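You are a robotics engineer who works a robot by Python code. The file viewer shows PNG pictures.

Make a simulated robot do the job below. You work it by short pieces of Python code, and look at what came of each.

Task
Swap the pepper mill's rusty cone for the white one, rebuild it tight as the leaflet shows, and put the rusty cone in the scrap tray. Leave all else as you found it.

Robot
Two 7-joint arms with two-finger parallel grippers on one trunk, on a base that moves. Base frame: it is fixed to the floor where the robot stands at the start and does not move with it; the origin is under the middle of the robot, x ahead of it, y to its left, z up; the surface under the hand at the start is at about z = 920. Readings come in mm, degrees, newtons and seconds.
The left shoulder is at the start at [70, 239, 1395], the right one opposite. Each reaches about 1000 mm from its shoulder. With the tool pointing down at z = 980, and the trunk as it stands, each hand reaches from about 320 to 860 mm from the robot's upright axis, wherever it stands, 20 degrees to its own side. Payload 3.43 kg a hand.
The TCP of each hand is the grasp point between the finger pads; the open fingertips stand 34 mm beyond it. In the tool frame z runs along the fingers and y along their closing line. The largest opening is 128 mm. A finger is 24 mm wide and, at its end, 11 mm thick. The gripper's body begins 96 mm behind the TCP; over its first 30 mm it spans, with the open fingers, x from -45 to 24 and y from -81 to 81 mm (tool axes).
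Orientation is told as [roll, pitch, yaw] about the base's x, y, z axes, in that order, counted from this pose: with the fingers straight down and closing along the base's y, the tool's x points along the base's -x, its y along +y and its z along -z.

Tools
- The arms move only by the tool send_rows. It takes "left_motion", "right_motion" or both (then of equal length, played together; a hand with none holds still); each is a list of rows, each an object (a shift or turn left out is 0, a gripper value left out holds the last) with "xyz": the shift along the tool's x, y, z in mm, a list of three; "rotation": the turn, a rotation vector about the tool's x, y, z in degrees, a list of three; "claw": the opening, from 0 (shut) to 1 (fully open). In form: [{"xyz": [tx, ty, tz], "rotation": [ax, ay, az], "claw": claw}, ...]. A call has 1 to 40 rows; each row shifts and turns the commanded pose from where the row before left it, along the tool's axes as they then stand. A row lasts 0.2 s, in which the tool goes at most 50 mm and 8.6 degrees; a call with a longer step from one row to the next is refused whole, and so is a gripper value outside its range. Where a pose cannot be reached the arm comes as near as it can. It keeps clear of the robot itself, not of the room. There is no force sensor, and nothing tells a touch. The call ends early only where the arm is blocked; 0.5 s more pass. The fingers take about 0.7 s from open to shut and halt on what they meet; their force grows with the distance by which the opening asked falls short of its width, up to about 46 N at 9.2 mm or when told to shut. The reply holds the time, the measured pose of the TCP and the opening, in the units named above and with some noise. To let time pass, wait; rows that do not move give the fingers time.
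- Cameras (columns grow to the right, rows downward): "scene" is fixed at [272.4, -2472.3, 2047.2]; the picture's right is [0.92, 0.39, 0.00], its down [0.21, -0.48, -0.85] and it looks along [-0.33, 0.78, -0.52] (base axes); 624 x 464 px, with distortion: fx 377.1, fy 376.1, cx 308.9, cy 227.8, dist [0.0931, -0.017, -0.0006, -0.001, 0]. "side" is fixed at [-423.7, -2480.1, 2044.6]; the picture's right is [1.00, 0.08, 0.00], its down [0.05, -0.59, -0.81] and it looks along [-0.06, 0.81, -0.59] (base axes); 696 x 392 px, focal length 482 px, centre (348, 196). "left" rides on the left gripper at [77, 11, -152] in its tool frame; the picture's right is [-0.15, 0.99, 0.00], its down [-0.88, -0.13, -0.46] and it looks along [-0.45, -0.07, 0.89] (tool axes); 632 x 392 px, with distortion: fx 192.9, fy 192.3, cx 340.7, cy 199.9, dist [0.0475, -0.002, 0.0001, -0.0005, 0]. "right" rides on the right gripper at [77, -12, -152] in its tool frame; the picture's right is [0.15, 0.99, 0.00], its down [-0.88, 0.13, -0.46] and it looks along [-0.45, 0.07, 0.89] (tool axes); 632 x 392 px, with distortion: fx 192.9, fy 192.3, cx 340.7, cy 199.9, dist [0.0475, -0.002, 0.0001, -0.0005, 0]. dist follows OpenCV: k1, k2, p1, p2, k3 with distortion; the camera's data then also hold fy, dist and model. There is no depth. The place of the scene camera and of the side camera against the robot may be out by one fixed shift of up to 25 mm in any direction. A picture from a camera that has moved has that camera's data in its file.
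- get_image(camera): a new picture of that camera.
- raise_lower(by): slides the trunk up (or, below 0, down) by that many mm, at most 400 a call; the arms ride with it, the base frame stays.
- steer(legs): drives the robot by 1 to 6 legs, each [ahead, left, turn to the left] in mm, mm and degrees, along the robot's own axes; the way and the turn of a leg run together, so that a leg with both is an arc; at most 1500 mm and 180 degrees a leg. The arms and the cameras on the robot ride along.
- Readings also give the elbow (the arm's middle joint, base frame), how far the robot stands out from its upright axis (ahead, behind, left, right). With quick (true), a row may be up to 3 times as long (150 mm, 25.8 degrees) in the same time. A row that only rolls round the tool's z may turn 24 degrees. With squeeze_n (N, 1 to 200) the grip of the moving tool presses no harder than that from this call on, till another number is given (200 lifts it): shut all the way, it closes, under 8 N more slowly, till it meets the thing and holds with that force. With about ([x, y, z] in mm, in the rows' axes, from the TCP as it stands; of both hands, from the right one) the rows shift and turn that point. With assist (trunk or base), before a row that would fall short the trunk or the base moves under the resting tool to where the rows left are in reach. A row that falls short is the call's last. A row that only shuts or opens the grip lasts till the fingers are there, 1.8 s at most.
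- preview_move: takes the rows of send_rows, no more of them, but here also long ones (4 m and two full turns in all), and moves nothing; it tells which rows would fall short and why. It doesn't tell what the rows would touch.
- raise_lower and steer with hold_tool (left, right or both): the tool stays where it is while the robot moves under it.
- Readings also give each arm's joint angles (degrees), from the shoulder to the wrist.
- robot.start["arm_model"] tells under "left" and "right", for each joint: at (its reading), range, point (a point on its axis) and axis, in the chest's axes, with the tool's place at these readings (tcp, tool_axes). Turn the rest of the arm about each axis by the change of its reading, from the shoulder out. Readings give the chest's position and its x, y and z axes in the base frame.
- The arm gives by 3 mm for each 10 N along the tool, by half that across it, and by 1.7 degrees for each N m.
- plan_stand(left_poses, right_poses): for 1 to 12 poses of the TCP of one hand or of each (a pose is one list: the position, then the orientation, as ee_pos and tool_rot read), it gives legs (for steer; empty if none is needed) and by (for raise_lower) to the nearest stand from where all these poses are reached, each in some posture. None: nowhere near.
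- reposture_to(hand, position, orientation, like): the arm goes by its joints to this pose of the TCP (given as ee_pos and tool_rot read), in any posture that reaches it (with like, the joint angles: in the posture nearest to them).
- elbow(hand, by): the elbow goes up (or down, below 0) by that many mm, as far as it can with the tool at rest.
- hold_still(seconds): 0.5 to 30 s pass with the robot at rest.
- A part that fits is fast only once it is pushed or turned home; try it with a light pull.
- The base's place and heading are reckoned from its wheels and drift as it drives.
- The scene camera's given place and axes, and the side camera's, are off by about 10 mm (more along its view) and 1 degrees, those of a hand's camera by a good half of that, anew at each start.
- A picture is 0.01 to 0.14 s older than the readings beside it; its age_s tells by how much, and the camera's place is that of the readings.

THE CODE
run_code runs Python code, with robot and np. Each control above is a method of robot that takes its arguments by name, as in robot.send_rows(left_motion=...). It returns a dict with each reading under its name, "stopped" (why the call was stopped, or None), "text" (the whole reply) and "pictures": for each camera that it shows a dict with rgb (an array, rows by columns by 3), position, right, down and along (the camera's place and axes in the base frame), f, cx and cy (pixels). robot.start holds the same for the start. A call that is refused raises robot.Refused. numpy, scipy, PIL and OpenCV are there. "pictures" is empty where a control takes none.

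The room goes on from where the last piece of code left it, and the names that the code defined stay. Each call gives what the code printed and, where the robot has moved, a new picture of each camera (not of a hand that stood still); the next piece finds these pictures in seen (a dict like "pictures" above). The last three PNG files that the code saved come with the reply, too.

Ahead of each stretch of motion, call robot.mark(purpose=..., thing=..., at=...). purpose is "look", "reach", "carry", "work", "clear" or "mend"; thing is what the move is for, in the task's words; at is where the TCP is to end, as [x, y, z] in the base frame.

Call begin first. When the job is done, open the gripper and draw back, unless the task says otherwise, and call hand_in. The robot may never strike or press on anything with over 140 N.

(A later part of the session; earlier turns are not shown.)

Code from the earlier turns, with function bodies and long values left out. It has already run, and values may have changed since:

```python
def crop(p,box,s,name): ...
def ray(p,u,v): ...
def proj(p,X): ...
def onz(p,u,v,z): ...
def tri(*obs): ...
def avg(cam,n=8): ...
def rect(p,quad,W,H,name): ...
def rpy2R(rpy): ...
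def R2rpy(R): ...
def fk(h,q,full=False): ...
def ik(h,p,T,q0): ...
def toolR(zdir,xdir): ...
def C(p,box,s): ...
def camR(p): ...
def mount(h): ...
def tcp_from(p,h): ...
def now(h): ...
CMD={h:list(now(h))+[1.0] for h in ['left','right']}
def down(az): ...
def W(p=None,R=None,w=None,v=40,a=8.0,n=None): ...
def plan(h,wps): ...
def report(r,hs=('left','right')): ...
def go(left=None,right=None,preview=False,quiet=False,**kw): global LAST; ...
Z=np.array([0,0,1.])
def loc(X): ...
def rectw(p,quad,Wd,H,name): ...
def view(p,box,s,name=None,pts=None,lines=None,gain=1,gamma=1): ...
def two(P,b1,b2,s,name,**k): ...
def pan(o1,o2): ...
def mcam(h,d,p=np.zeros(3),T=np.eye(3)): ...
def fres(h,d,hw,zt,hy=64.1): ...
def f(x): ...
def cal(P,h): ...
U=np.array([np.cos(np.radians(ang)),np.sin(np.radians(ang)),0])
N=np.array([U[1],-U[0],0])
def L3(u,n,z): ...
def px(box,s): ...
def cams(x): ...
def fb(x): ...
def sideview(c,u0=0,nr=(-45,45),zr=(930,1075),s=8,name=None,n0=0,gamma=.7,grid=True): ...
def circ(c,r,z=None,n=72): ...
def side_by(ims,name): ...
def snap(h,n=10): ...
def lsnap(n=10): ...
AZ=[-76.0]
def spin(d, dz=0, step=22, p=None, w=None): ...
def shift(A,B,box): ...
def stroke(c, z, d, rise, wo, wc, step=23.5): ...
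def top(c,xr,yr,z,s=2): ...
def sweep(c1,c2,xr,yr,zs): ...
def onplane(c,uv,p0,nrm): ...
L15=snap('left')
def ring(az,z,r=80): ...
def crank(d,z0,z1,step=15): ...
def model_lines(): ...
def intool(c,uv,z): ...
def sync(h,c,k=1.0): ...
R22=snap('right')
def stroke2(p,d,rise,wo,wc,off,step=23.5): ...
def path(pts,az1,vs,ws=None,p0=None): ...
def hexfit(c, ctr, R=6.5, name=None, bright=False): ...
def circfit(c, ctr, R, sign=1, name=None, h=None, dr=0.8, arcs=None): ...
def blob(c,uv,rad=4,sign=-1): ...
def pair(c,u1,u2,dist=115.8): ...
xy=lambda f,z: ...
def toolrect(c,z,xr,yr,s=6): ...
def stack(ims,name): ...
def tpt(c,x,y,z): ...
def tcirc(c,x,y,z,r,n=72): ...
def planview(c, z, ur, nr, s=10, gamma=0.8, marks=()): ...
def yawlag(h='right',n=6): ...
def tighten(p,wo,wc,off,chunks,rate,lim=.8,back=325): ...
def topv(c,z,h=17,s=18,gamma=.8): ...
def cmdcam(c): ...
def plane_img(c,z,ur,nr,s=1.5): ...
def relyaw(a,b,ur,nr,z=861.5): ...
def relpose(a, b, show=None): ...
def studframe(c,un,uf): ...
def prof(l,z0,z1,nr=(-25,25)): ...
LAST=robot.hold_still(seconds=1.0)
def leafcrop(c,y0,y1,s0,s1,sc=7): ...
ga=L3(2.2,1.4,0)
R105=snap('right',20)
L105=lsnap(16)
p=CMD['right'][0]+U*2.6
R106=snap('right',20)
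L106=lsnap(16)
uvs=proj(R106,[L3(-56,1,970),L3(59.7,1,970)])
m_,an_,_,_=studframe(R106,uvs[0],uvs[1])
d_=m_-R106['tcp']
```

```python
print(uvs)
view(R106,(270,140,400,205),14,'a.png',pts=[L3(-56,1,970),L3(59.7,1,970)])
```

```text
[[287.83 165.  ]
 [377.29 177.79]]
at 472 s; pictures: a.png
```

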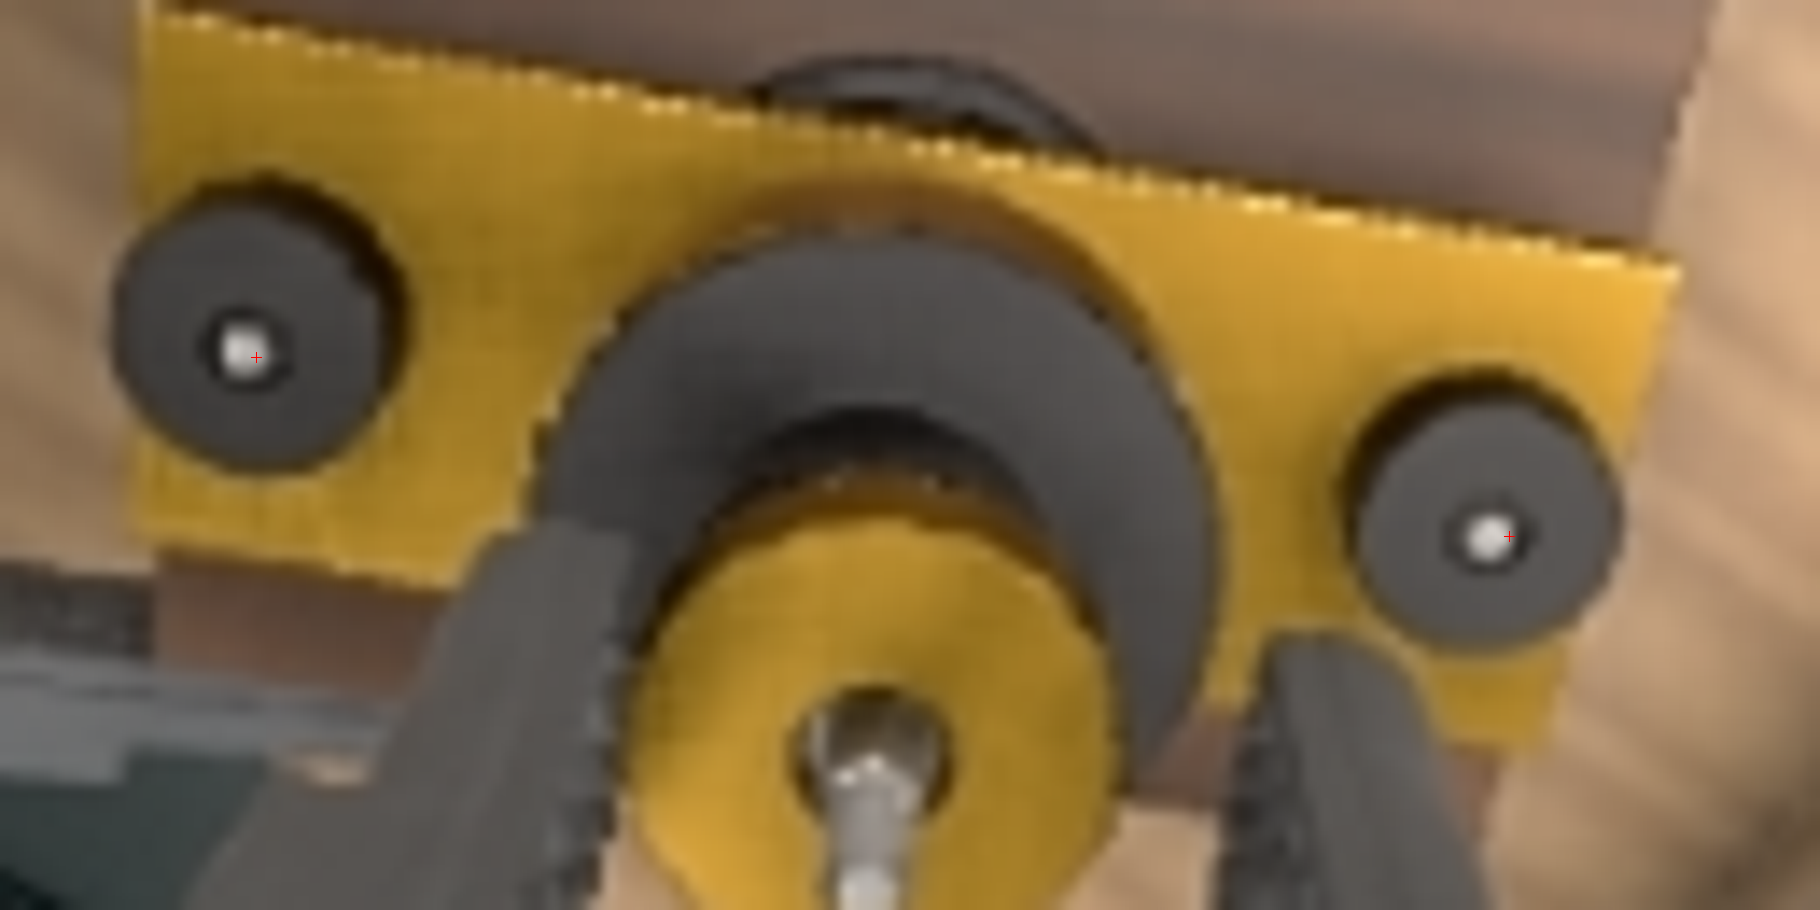

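```python
f14=px((270,140),14)
m_,an_,_,_=studframe(R106,f14(245,351),f14(1489,538)); d_=m_-R106['tcp']; d_[2]=0
ga=CMD['right'][0]+d_+N*.4; ga[2]=0; print(loc(m_),an_,'centre cmd',loc(ga))
assert abs(loc(ga)[0]-2.5)<1.8 and abs(loc(ga)[1]-1.5)<2
robot.mark(purpose='work',thing='adjusting nut',at=(ga+Z*1050).tolist())
go(right=path([ga+Z*1060],213,[10])+spin(35,dz=-5.5,p=ga+Z*1060,step=18)+[W(w=18)])
R107=snap('right',16); L107=lsnap(16)
go(right=[W(ga+Z*1051.5)]+spin(-325,dz=-1.1,p=ga+Z*1051.5,step=20))
R108=snap('right',16); L108=lsnap(16)
side_by([sideview(l,0,(-35,35),(1000,1060),14) for l in (L107,L108)],'a.png')
side_by([view(c,(320,180,354,222),22,gamma=.8) for c in (R107,R108)],'b.png')
```

```text
[  0.53   1.49 968.61] 114.84978696742132 centre cmd [2.77 2.2  0.  ]
Traceback (most recent call last):
  File "code161", line 7, in <module>
    go(right=path([ga+Z*1060],213,[10])+spin(35,dz=-5.5,p=ga+Z*1060,step=18)+[W(w=18)])
    ~~^^^^^^^^^^^^^^^^^^^^^^^^^^^^^^^^^^^^^^^^^^^^^^^^^^^^^^^^^^^^^^^^^^^^^^^^^^^^^^^^^
  File "code10", line 43, in go
    r=robot.send_rows(**args,**kw); LAST=r
Refused: row 2 steps farther than a row can; nothing moved
at 472 s; pictures: scene, side
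```

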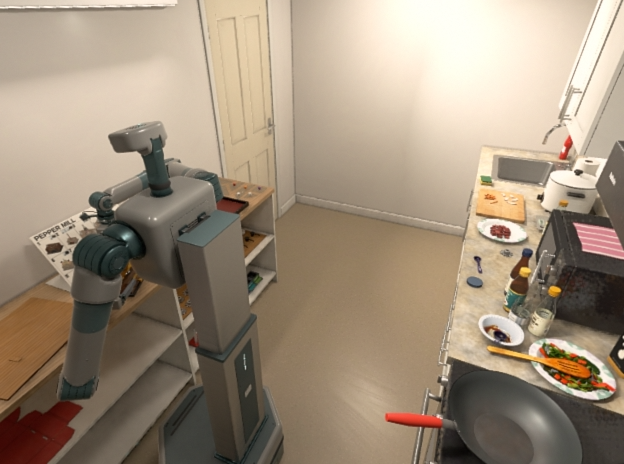

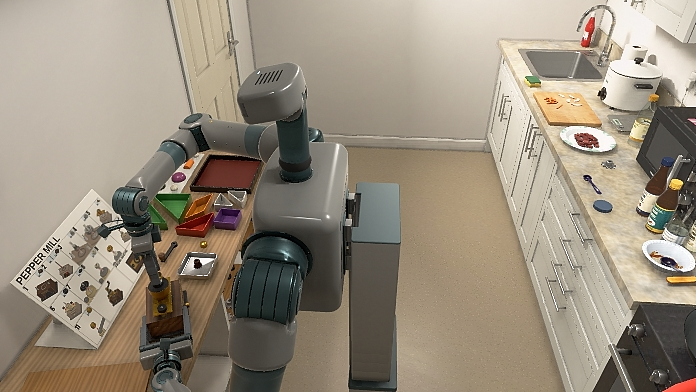

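```python
AZ[0]=205.3
robot.mark(purpose='work',thing='adjusting nut',at=(ga+Z*1050).tolist())
go(right=path([ga+Z*1060,ga+Z*1054.5],247.5,[4,2])+[W(w=18)])
R107=snap('right',16); L107=lsnap(16)
go(right=[W(ga+Z*1051.5)]+spin(-325,dz=-1.1,p=ga+Z*1051.5,step=20))
R108=snap('right',16); L108=lsnap(16)
side_by([sideview(l,0,(-35,35),(1000,1060),14) for l in (L107,L108)],'a.png')
side_by([view(c,(320,180,354,222),22,gamma=.8) for c in (R107,R108)],'b.png')
```

```text
t 473.5 stopped None {"right joints allow a turn about the tool's z of": [340.0, -10.0]} 
right cam-tcp [-1043.08 -1549.85  1053.46] read [-1044.6, -1548.7, 1054.0] err [ 1.27 -2.5  -1.04] rot [-0.1   0.01 -0.09] w 33.8 q [80.1, 34.3, -94.5, 116.9, 77.9, -84.7, -162.6]
t 477.8 stopped None {"right joints allow a turn about the tool's z of": [20.0, -330.0]} 
right cam-tcp [-1043.18 -1548.8   1051.37] read [-1045.0, -1548.5, 1050.4] err [ 1.16 -1.44  0.97] rot [-0.57  0.18 -0.07] w 32.6 q [61.4, 32.4, -70.5, 116.7, 69.5, -102.5, 156.5]
at 478 s; pictures: scene, right, side, a.png, b.png
```

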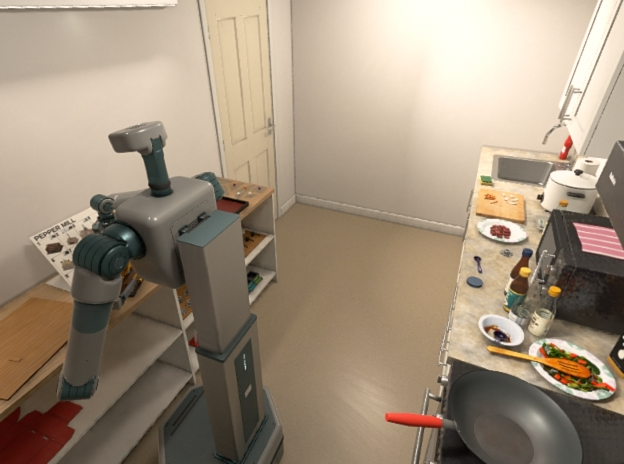

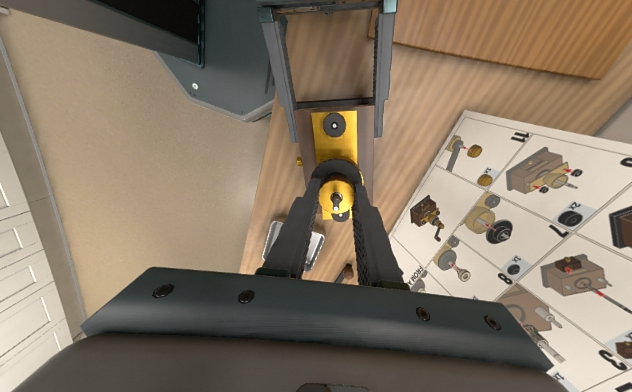

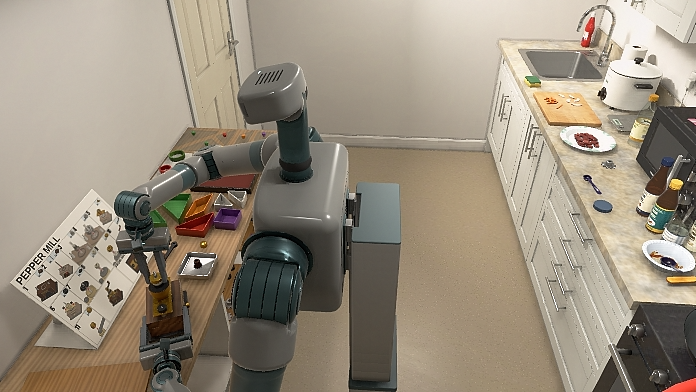

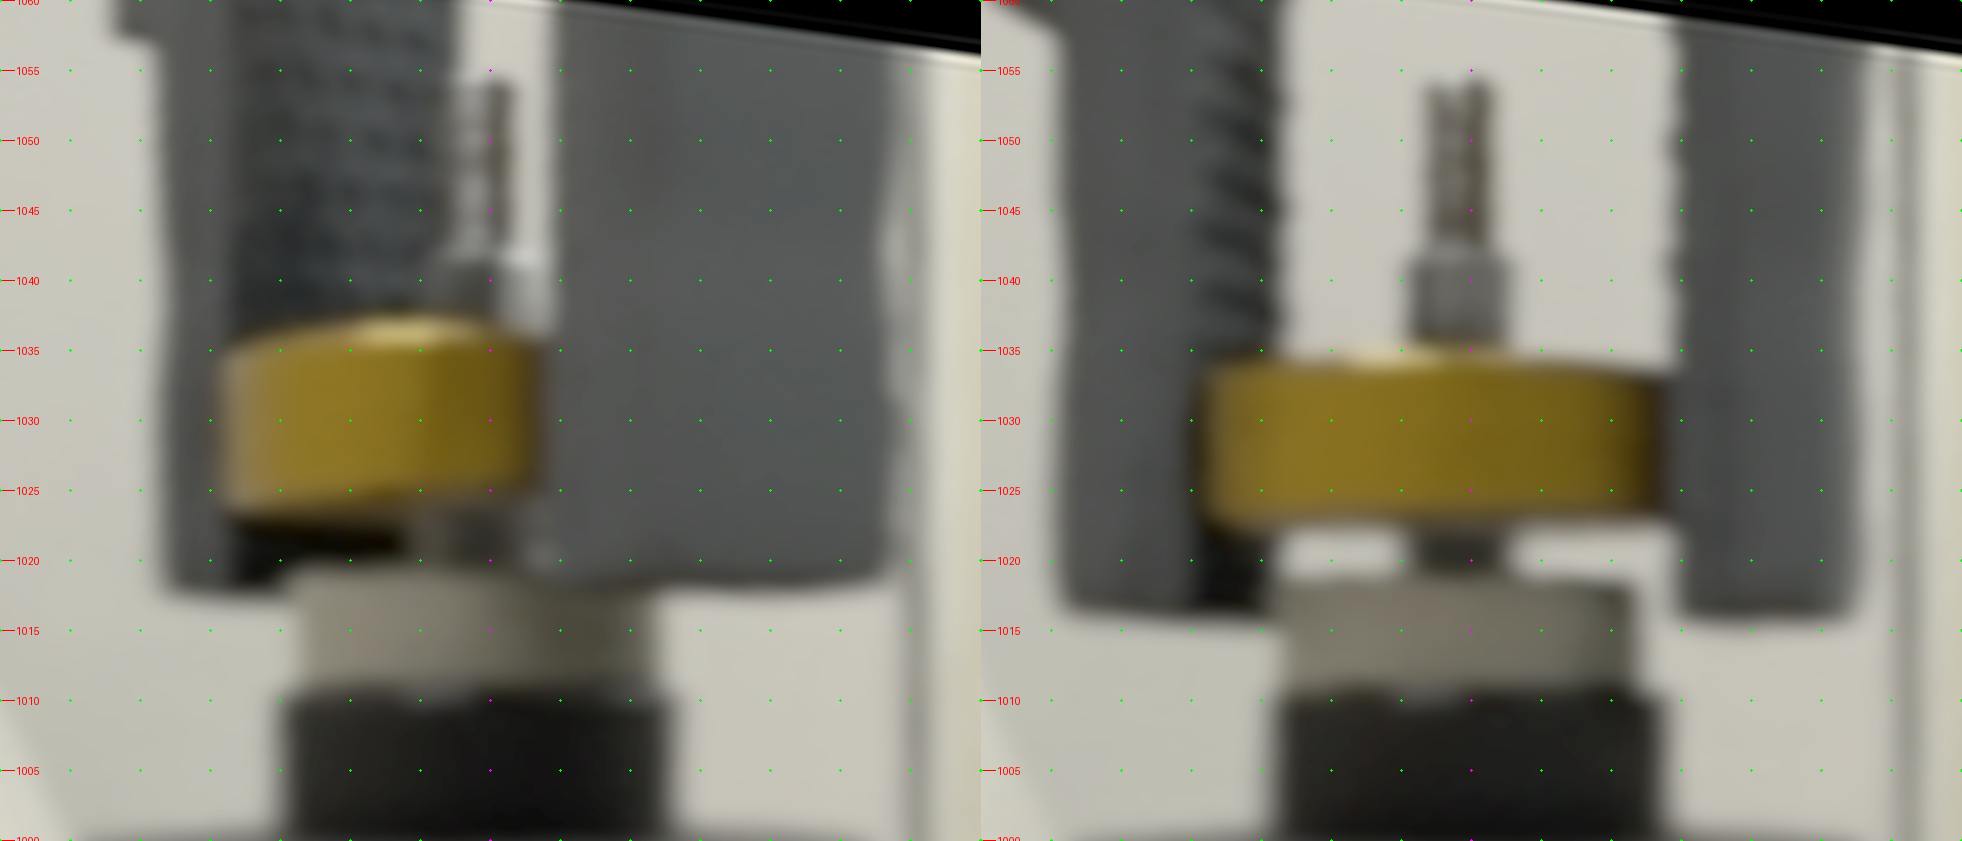

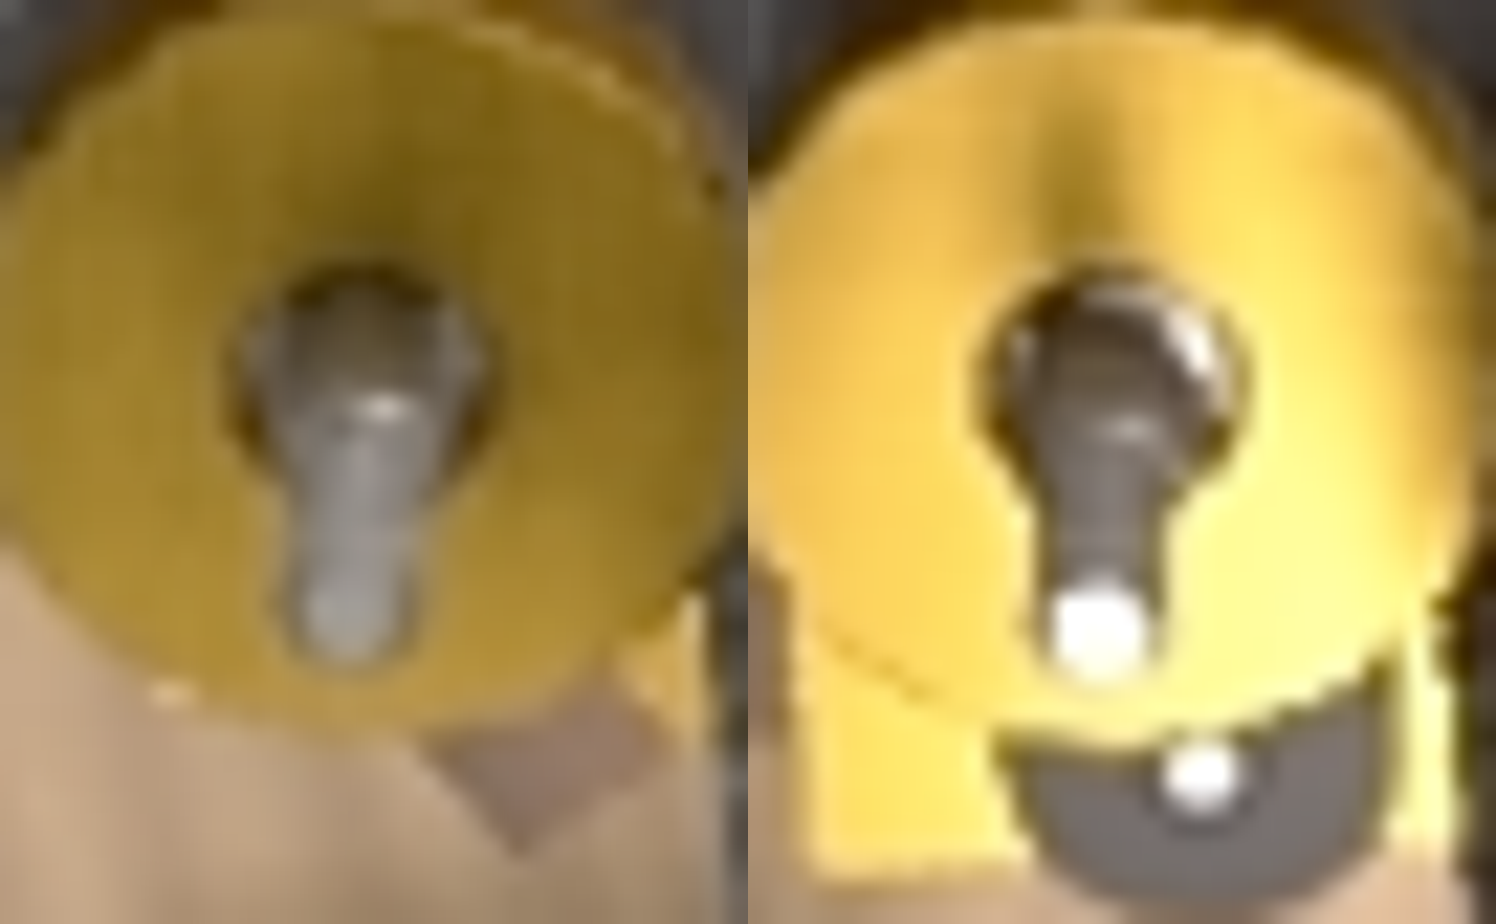

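```python
def pstroke(d,rise,wo,wc,press,back=None):
    p=CMD['right'][0].copy(); back=-d if back is None else back
    return [W(p+Z*press*.6),W(w=wo)]+spin(back,dz=press*.4,p=p+Z*press*.6,step=23.5)+[W(w=wc),W(p)]+spin(d,dz=rise,p=p,step=23.5)
La=[L108]; Ra_=[R108]
for k in range(2):
    go(right=pstroke(-325,-1.15,42,18,3.2),quiet=True)
    Ra_.append(snap('right')); La.append(lsnap(16)); print(k,LAST['stopped'],loc(Ra_[-1]['tcp']),loc(CMD['right'][0]),'lag',yawlag(n=2),'w',LAST['right_gripper_width'])
side_by([sideview(l,0,(-20,18),(1005,1058),16) for l in La],'a.png')
```

```text
0 None [   0.42    1.61 1049.51] [   2.77    2.2  1049.25] lag 0.03 w 32.6
1 None [   0.12    1.12 1048.9 ] [   2.77    2.2  1048.1 ] lag 0.09 w 32.6
at 493 s; pictures: scene, side, a.png
```

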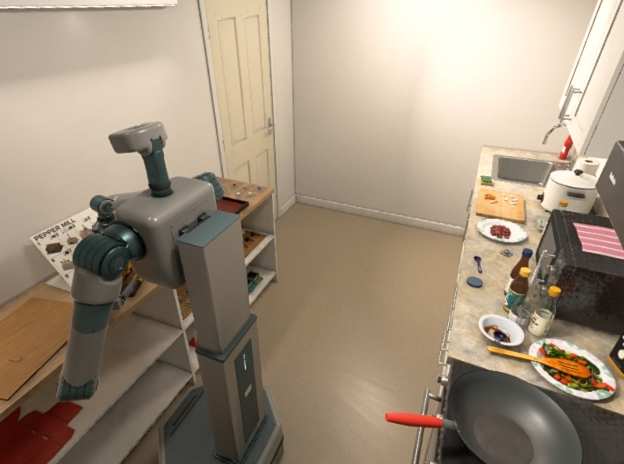

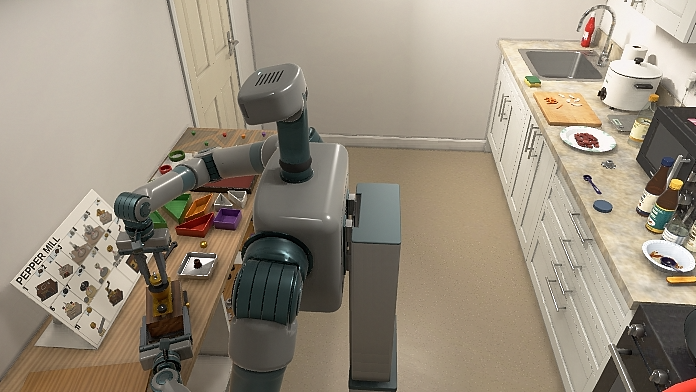

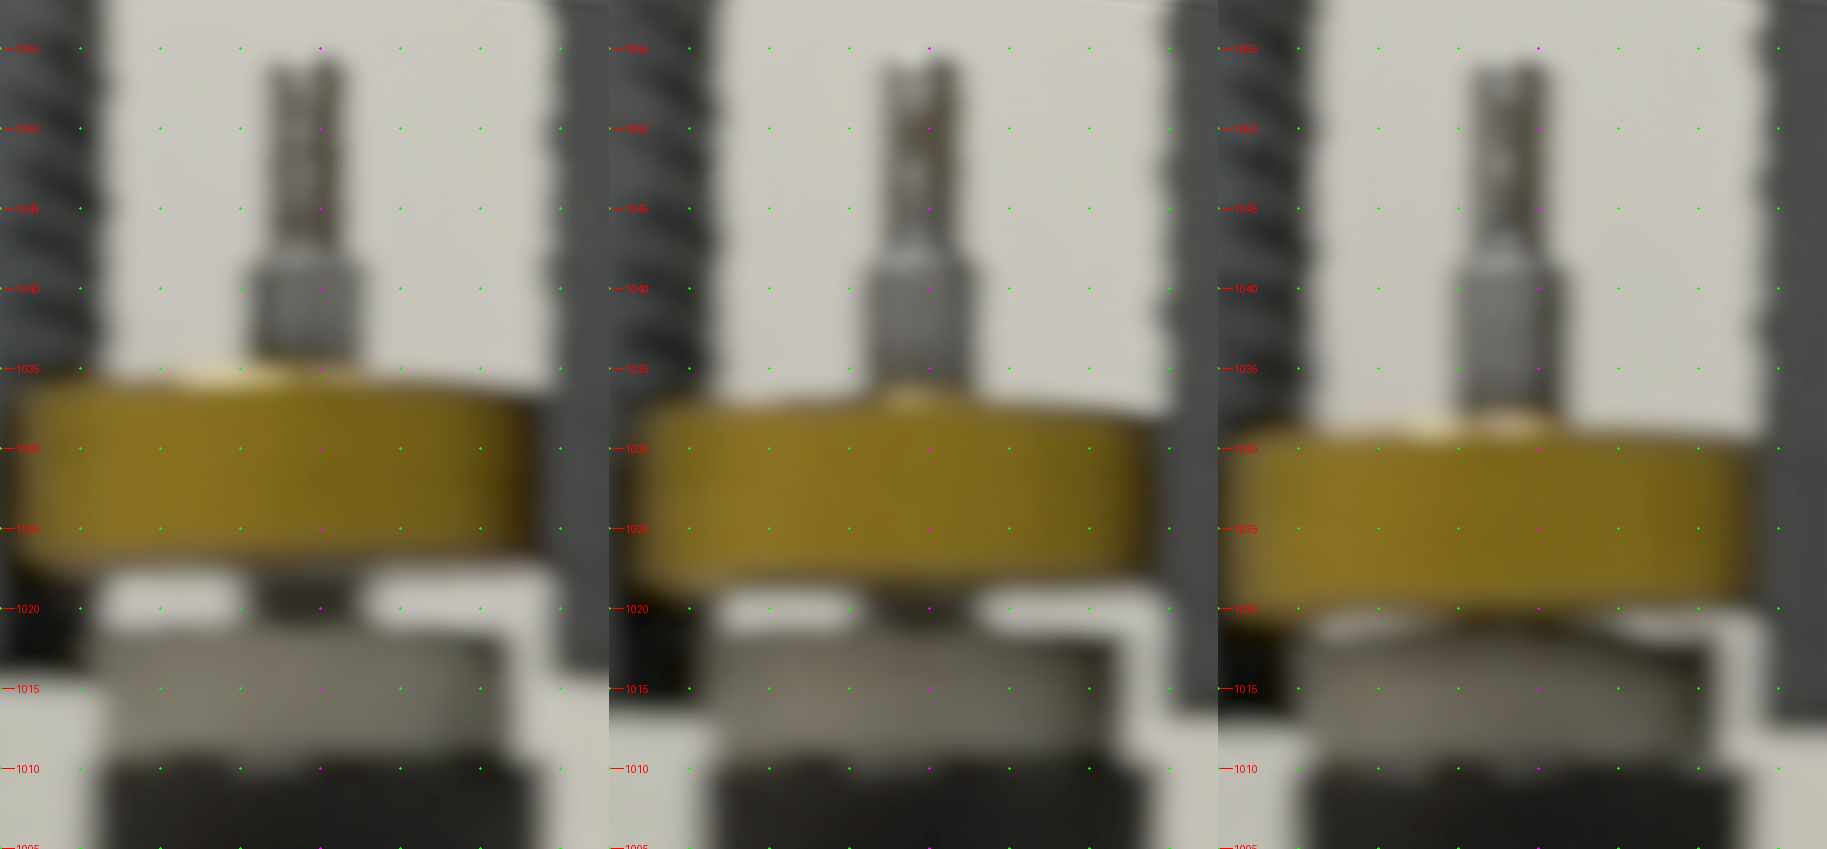

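```python
go(right=pstroke(-325,-1.3,42,18,3.4),quiet=True)
Ra_.append(snap('right',20)); La.append(lsnap(20)); print(LAST['stopped'],loc(Ra_[-1]['tcp']),loc(CMD['right'][0]),'lag',yawlag(n=2),'w',LAST['right_gripper_width'])
side_by([sideview(l,0,(-20,18),(1005,1058),16) for l in La[-2:]]+[sideview(L15,0,(-20,18),(1005,1058),16)],'a.png')
side_by([view(c,(324,186,350,216),24,gamma=1) for c in Ra_[-3:]],'b.png')
```

```text
None [   1.19    2.06 1047.56] [   2.77    2.2  1046.8 ] lag 0.11 w 32.6
at 501 s; pictures: scene, side, a.png, b.png
```

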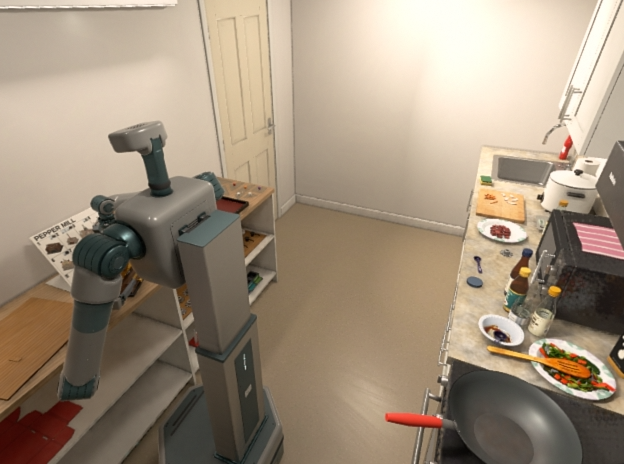

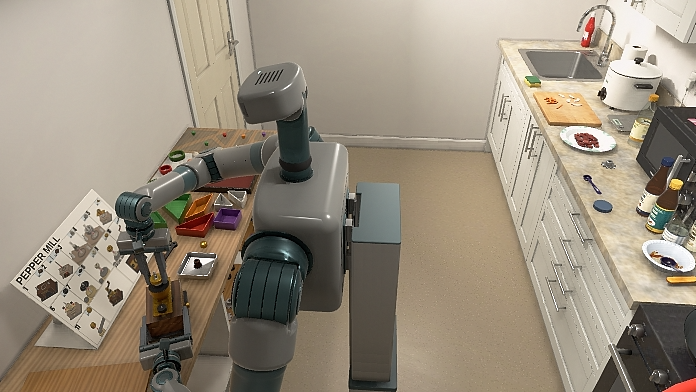

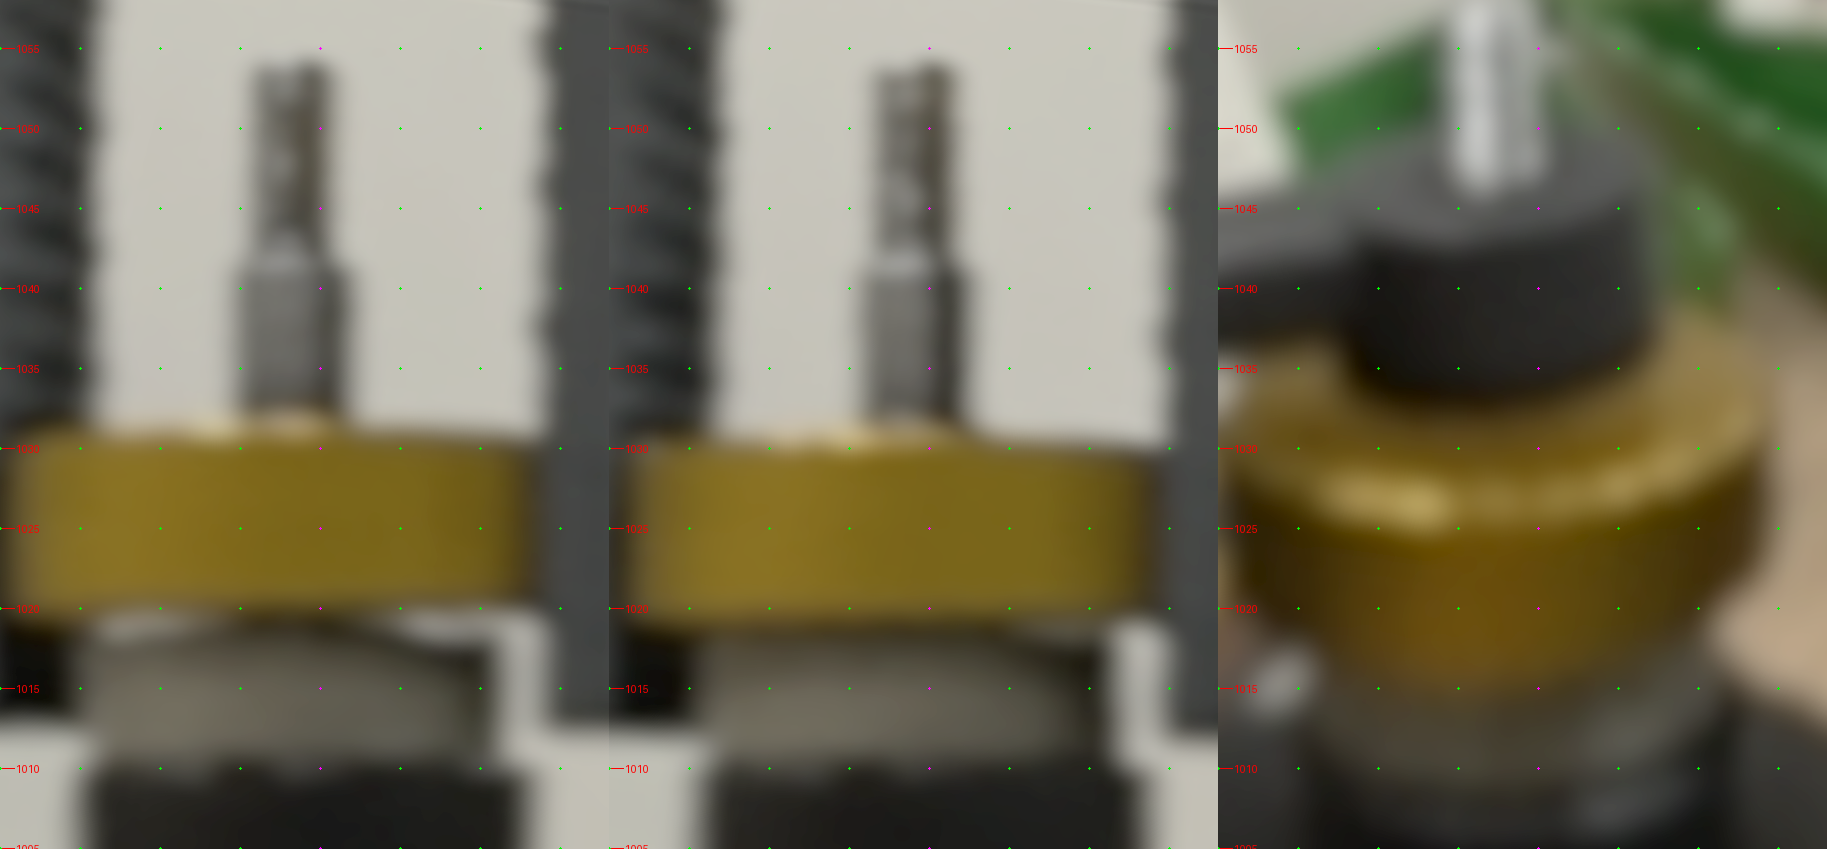

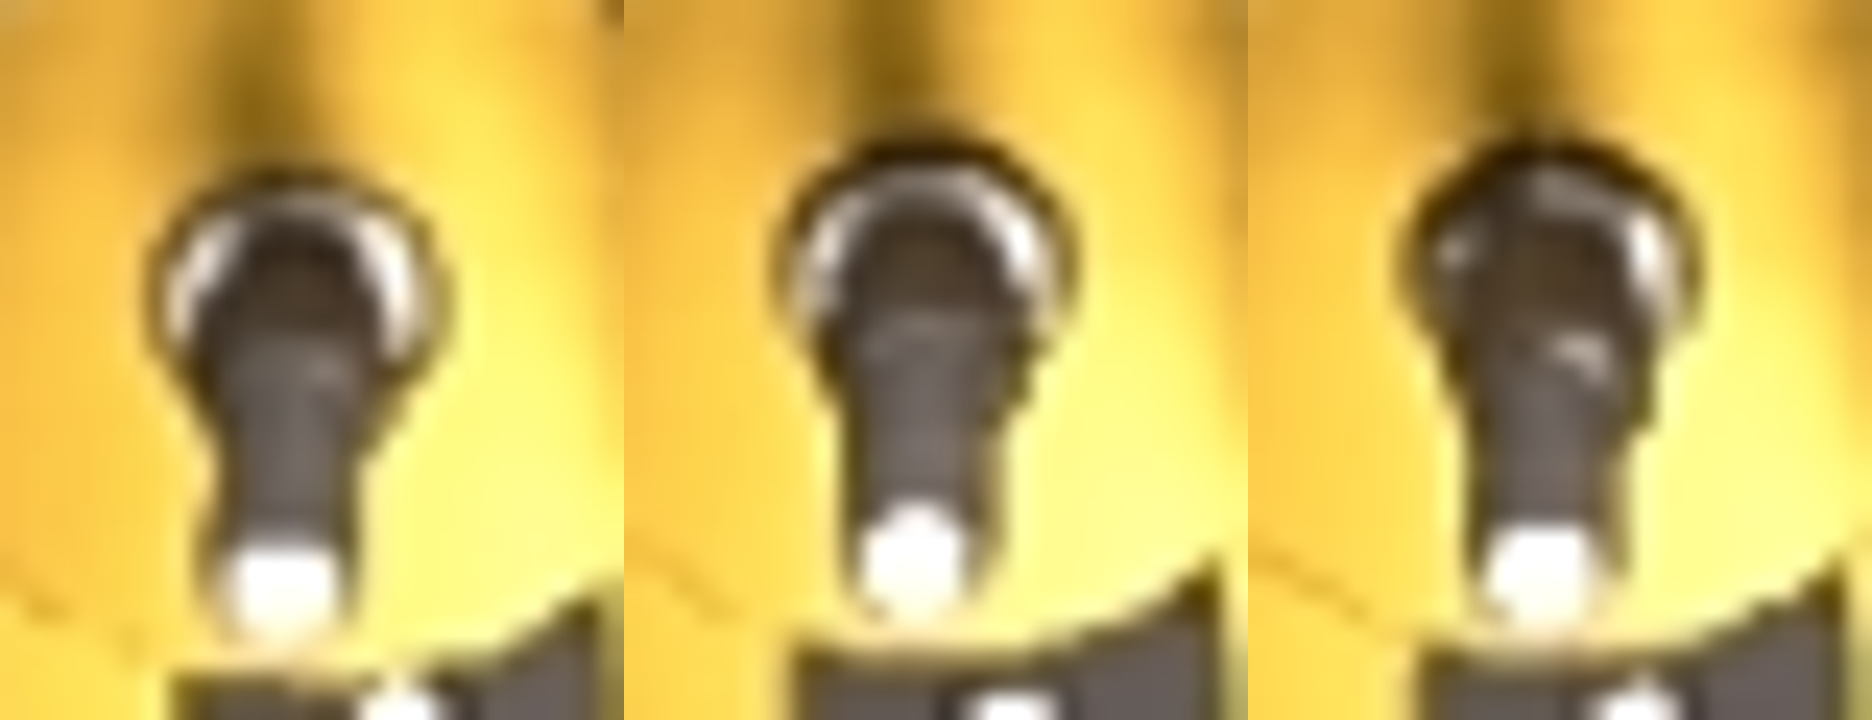

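```python
CK=np.array([-1151.4,-1233.8,0]); p0=CMD['right'][0].copy(); dxy=CK-ga
robot.mark(purpose='reach',thing='crank',at=(CK+Z*898).tolist())
wp=[W(p0+Z*2),W(w=44)]+path([p0+Z*47,p0+Z*55+dxy*.13,ga+dxy*.6+Z*1045,CK+Z*970,CK+Z*945],85.3,[16,24,30,30,12],ws=[46,44,38,36,36])
print(len(wp)); go(right=wp)
R109=snap('right',20); L109=lsnap(24)
view(R109,(270,120,410,300),6,'a.png')
sideview(L109,0,(-30,30),(1000,1058),18,'b.png')
```

```text
22
t 506.6 stopped None {"right joints allow a turn about the tool's z of": [230.0, -120.0]} 
right cam-tcp [-1149.56 -1233.29   940.7 ] read [-1151.0, -1234.0, 942.1] err [ 1.84  0.51 -4.3 ] rot [-0.15  0.07 -0.17] w 36.4 q [65.8, 55.9, -86.4, 85.0, 77.5, -72.3, -53.3]
at 507 s; pictures: scene, right, side, a.png, b.png
```

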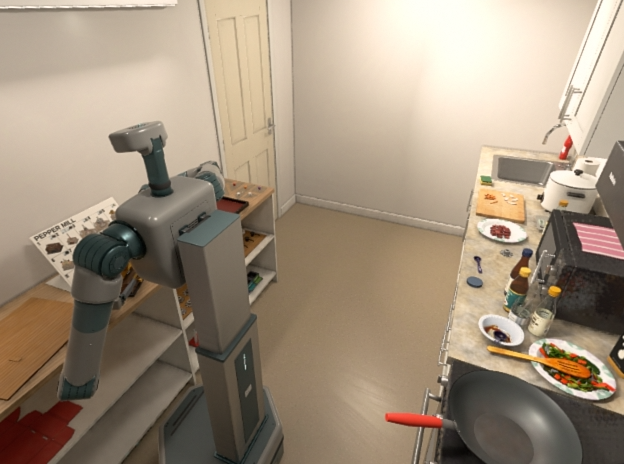

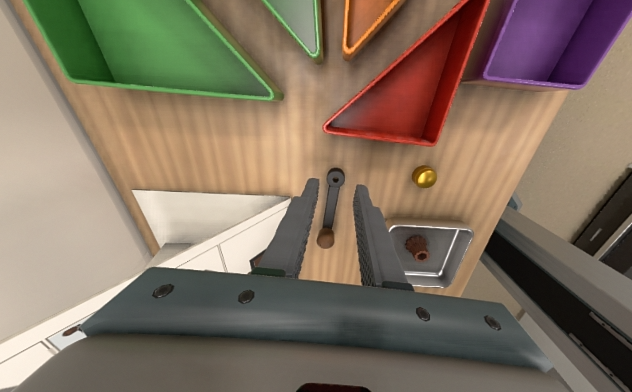

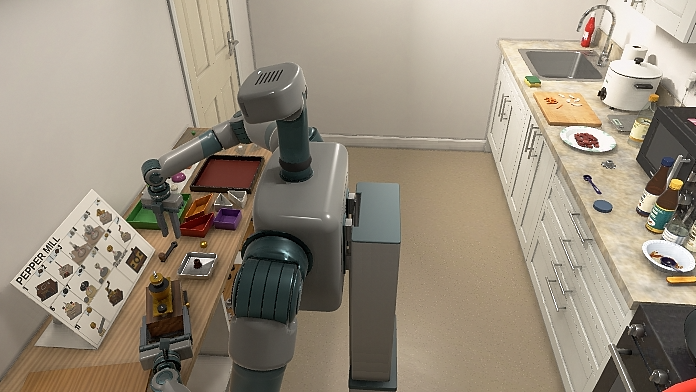

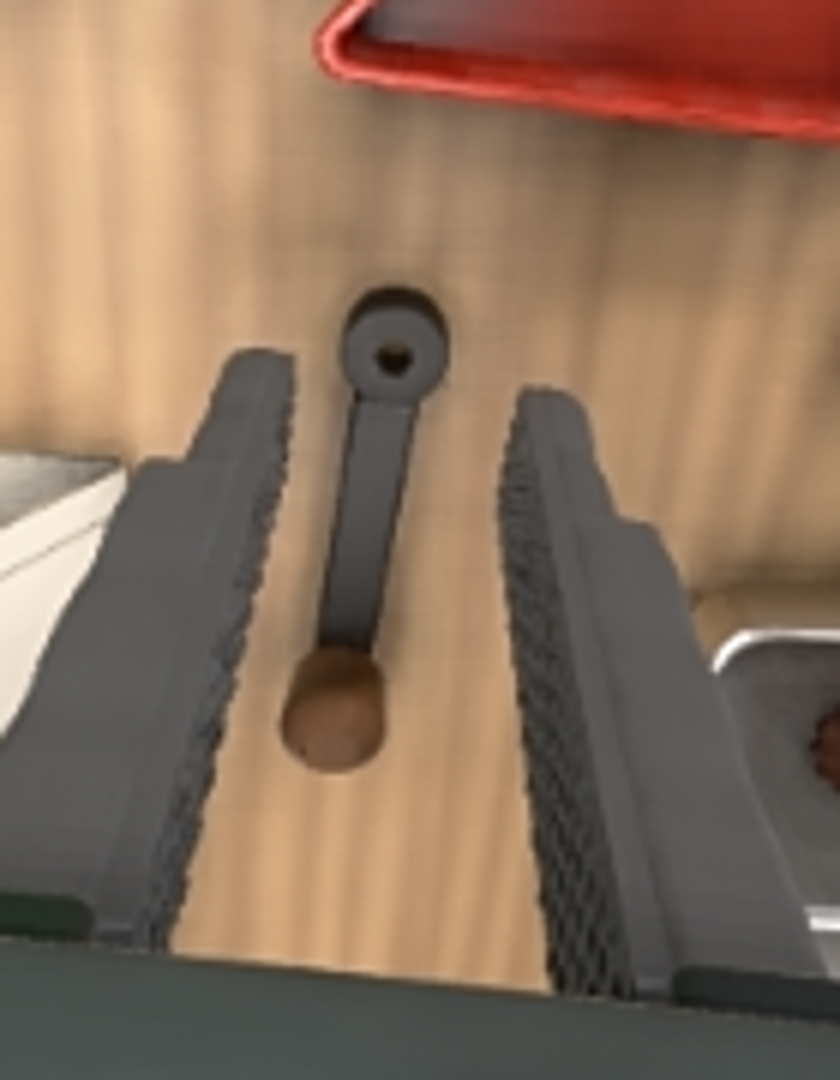

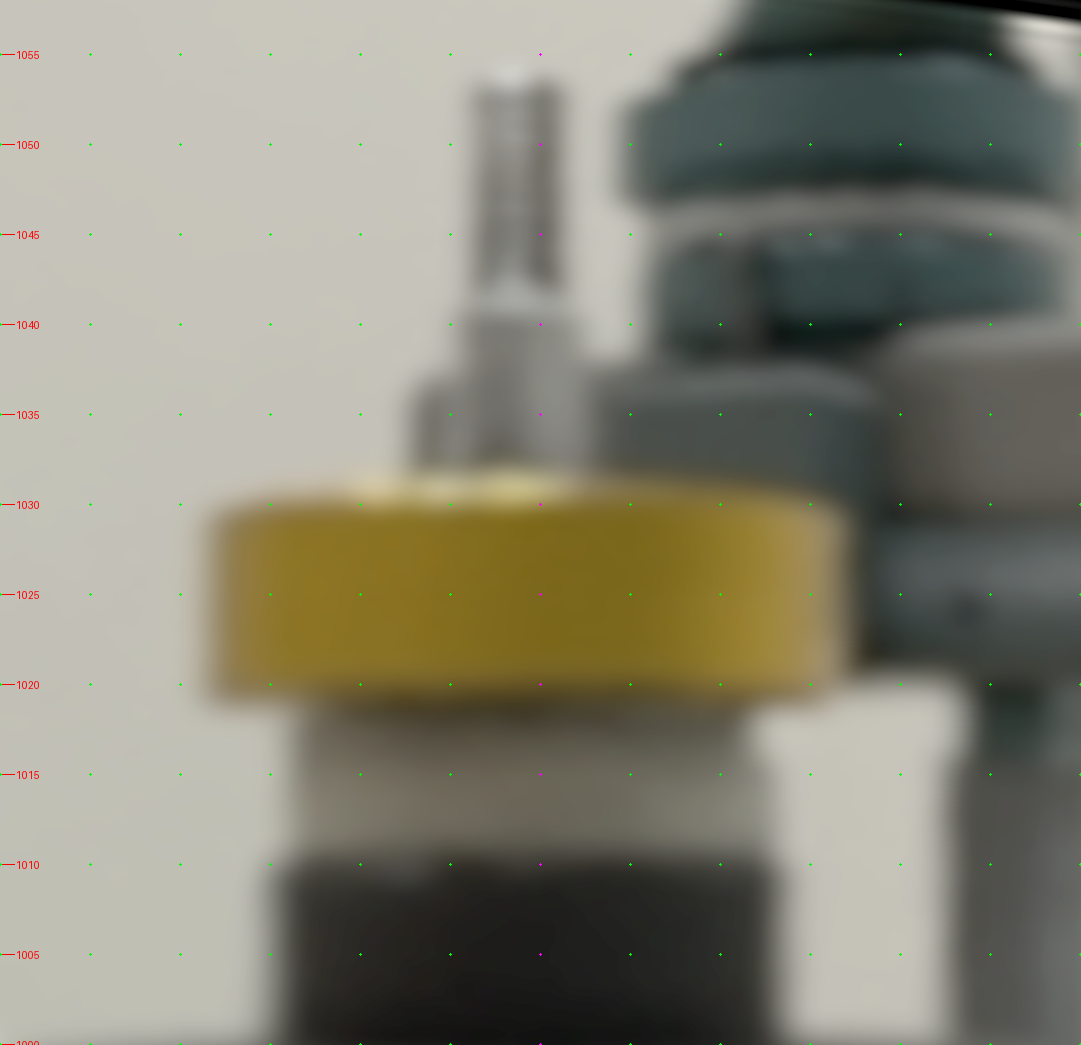

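```python
c=R109; f6=px((270,120),6)
X=onz(c,*f6(394,356),872.3); Xa=onz(c,*f6(347,640),869.5); Xb=onz(c,*f6(386,402),871.2)
ad=np.degrees(np.arctan2(*(Xa-Xb)[[1,0]]))%360; t_=c['T'].T@(X-c['tcp']); print(X,t_,ad,R22['tcp'],R22['cmd'][0])
azp=ad-180; armd=np.array([np.cos(np.radians(ad)),np.sin(np.radians(ad)),0]); nrm=Z*np.cos(np.radians(2))+armd*np.sin(np.radians(2))
RC=toolR(-nrm,-armd)
p=CMD['right'][0]+CMD['right'][1]@np.array([t_[0],t_[1],0])+armd*.8; p[2]=898.8
robot.mark(purpose='reach',thing='crank',at=p.tolist())
go(right=[W(p+nrm*14,RC,v=17),W(p,v=5,w=32)]); AZ[0]=azp
R110=snap('right',16)
side_by([view(c,(310,170,365,250),11,gamma=.6,lines=[tcirc(c,0,0,23,10.5),tcirc(c,0,0,23,4)]) for c in (R110,R22)],'a.png')
```

```text
[-1152.42 -1234.3    872.3 ] [-0.65 -2.01 69.1 ] 264.3417263957953 [-1150.93 -1235.78   898.78] [-1150.  -1235.    898.5]
t 508.4 stopped None {"right joints allow a turn about the tool's z of": [230.0, -120.0]} 
right cam-tcp [-1151.68 -1236.41   895.65] read [-1152.5, -1235.0, 895.8] err [ 1.86 -1.33 -3.15] rot [ 0.06 -0.15 -0.37] w 32.2 q [62.6, 52.3, -87.3, 80.1, 74.4, -69.9, -52.1]
at 508 s; pictures: scene, right, side, a.png
```

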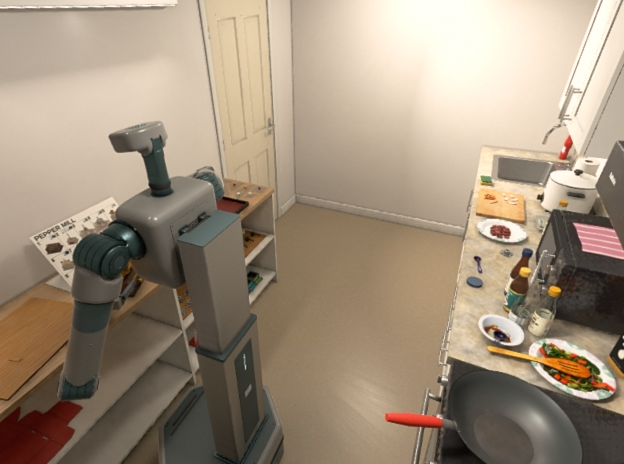

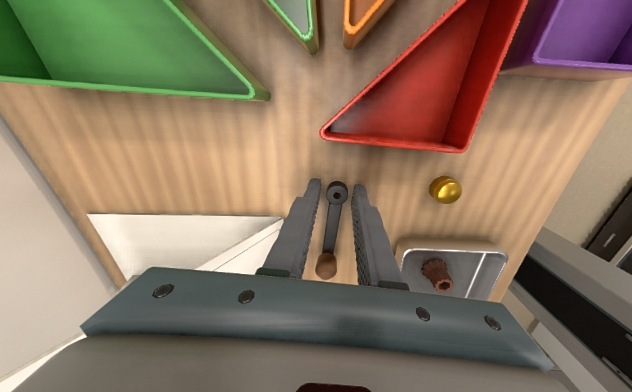

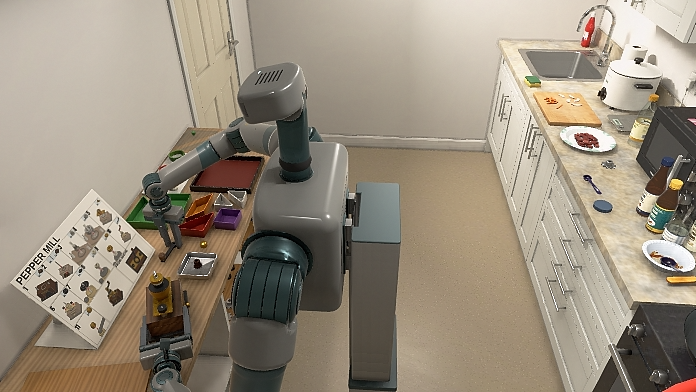

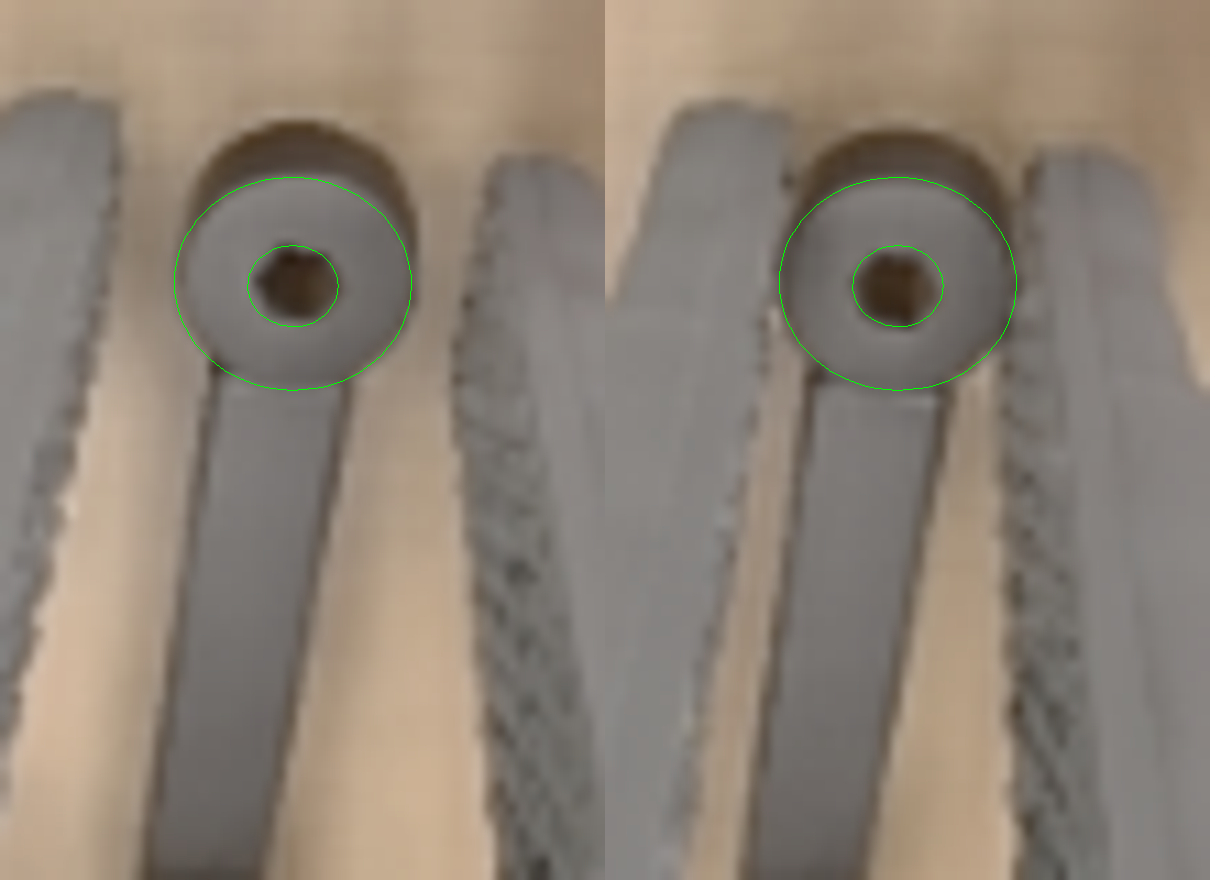

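```python
p=CMD['right'][0]-nrm*.8
go(right=[W(p),W(w=8)],quiet=True)
robot.mark(purpose='carry',thing='crank',at=(ga+Z*1066).tolist())
go(right=[W(p+Z*22,down(azp),v=8)])
R111=snap('right',20)
side_by([view(c,(305,170,365,290),8,gamma=.6,lines=[tcirc(c,0,0,23,10.5),tcirc(c,0,0,23,4)]) for c in (R110,R111,R22)],'a.png')
k=hexfit(R111,tpt(R111,0,0,23),4.2,bright=False); print(R111['T'].T@(k[0]-R111['tcp']),k[1:3],azp); k[3].save('b.png')
```

```text
t 510.3 stopped None {"right joints allow a turn about the tool's z of": [230.0, -120.0]} 
right cam-tcp [-1151.29 -1234.94   916.63] read [-1152.7, -1234.9, 917.1] err [ 2.24  0.11 -3.37] rot [ 0.2  -0.06 -0.28] w 21.2 q [63.5, 54.2, -85.9, 82.2, 76.4, -70.8, -53.0]
[-0.46  0.02 23.  ] (np.float64(2.5795321018945643), np.float64(3.416269864422534)) 84.34172639579532
at 510 s; pictures: scene, right, side, a.png, b.png
```

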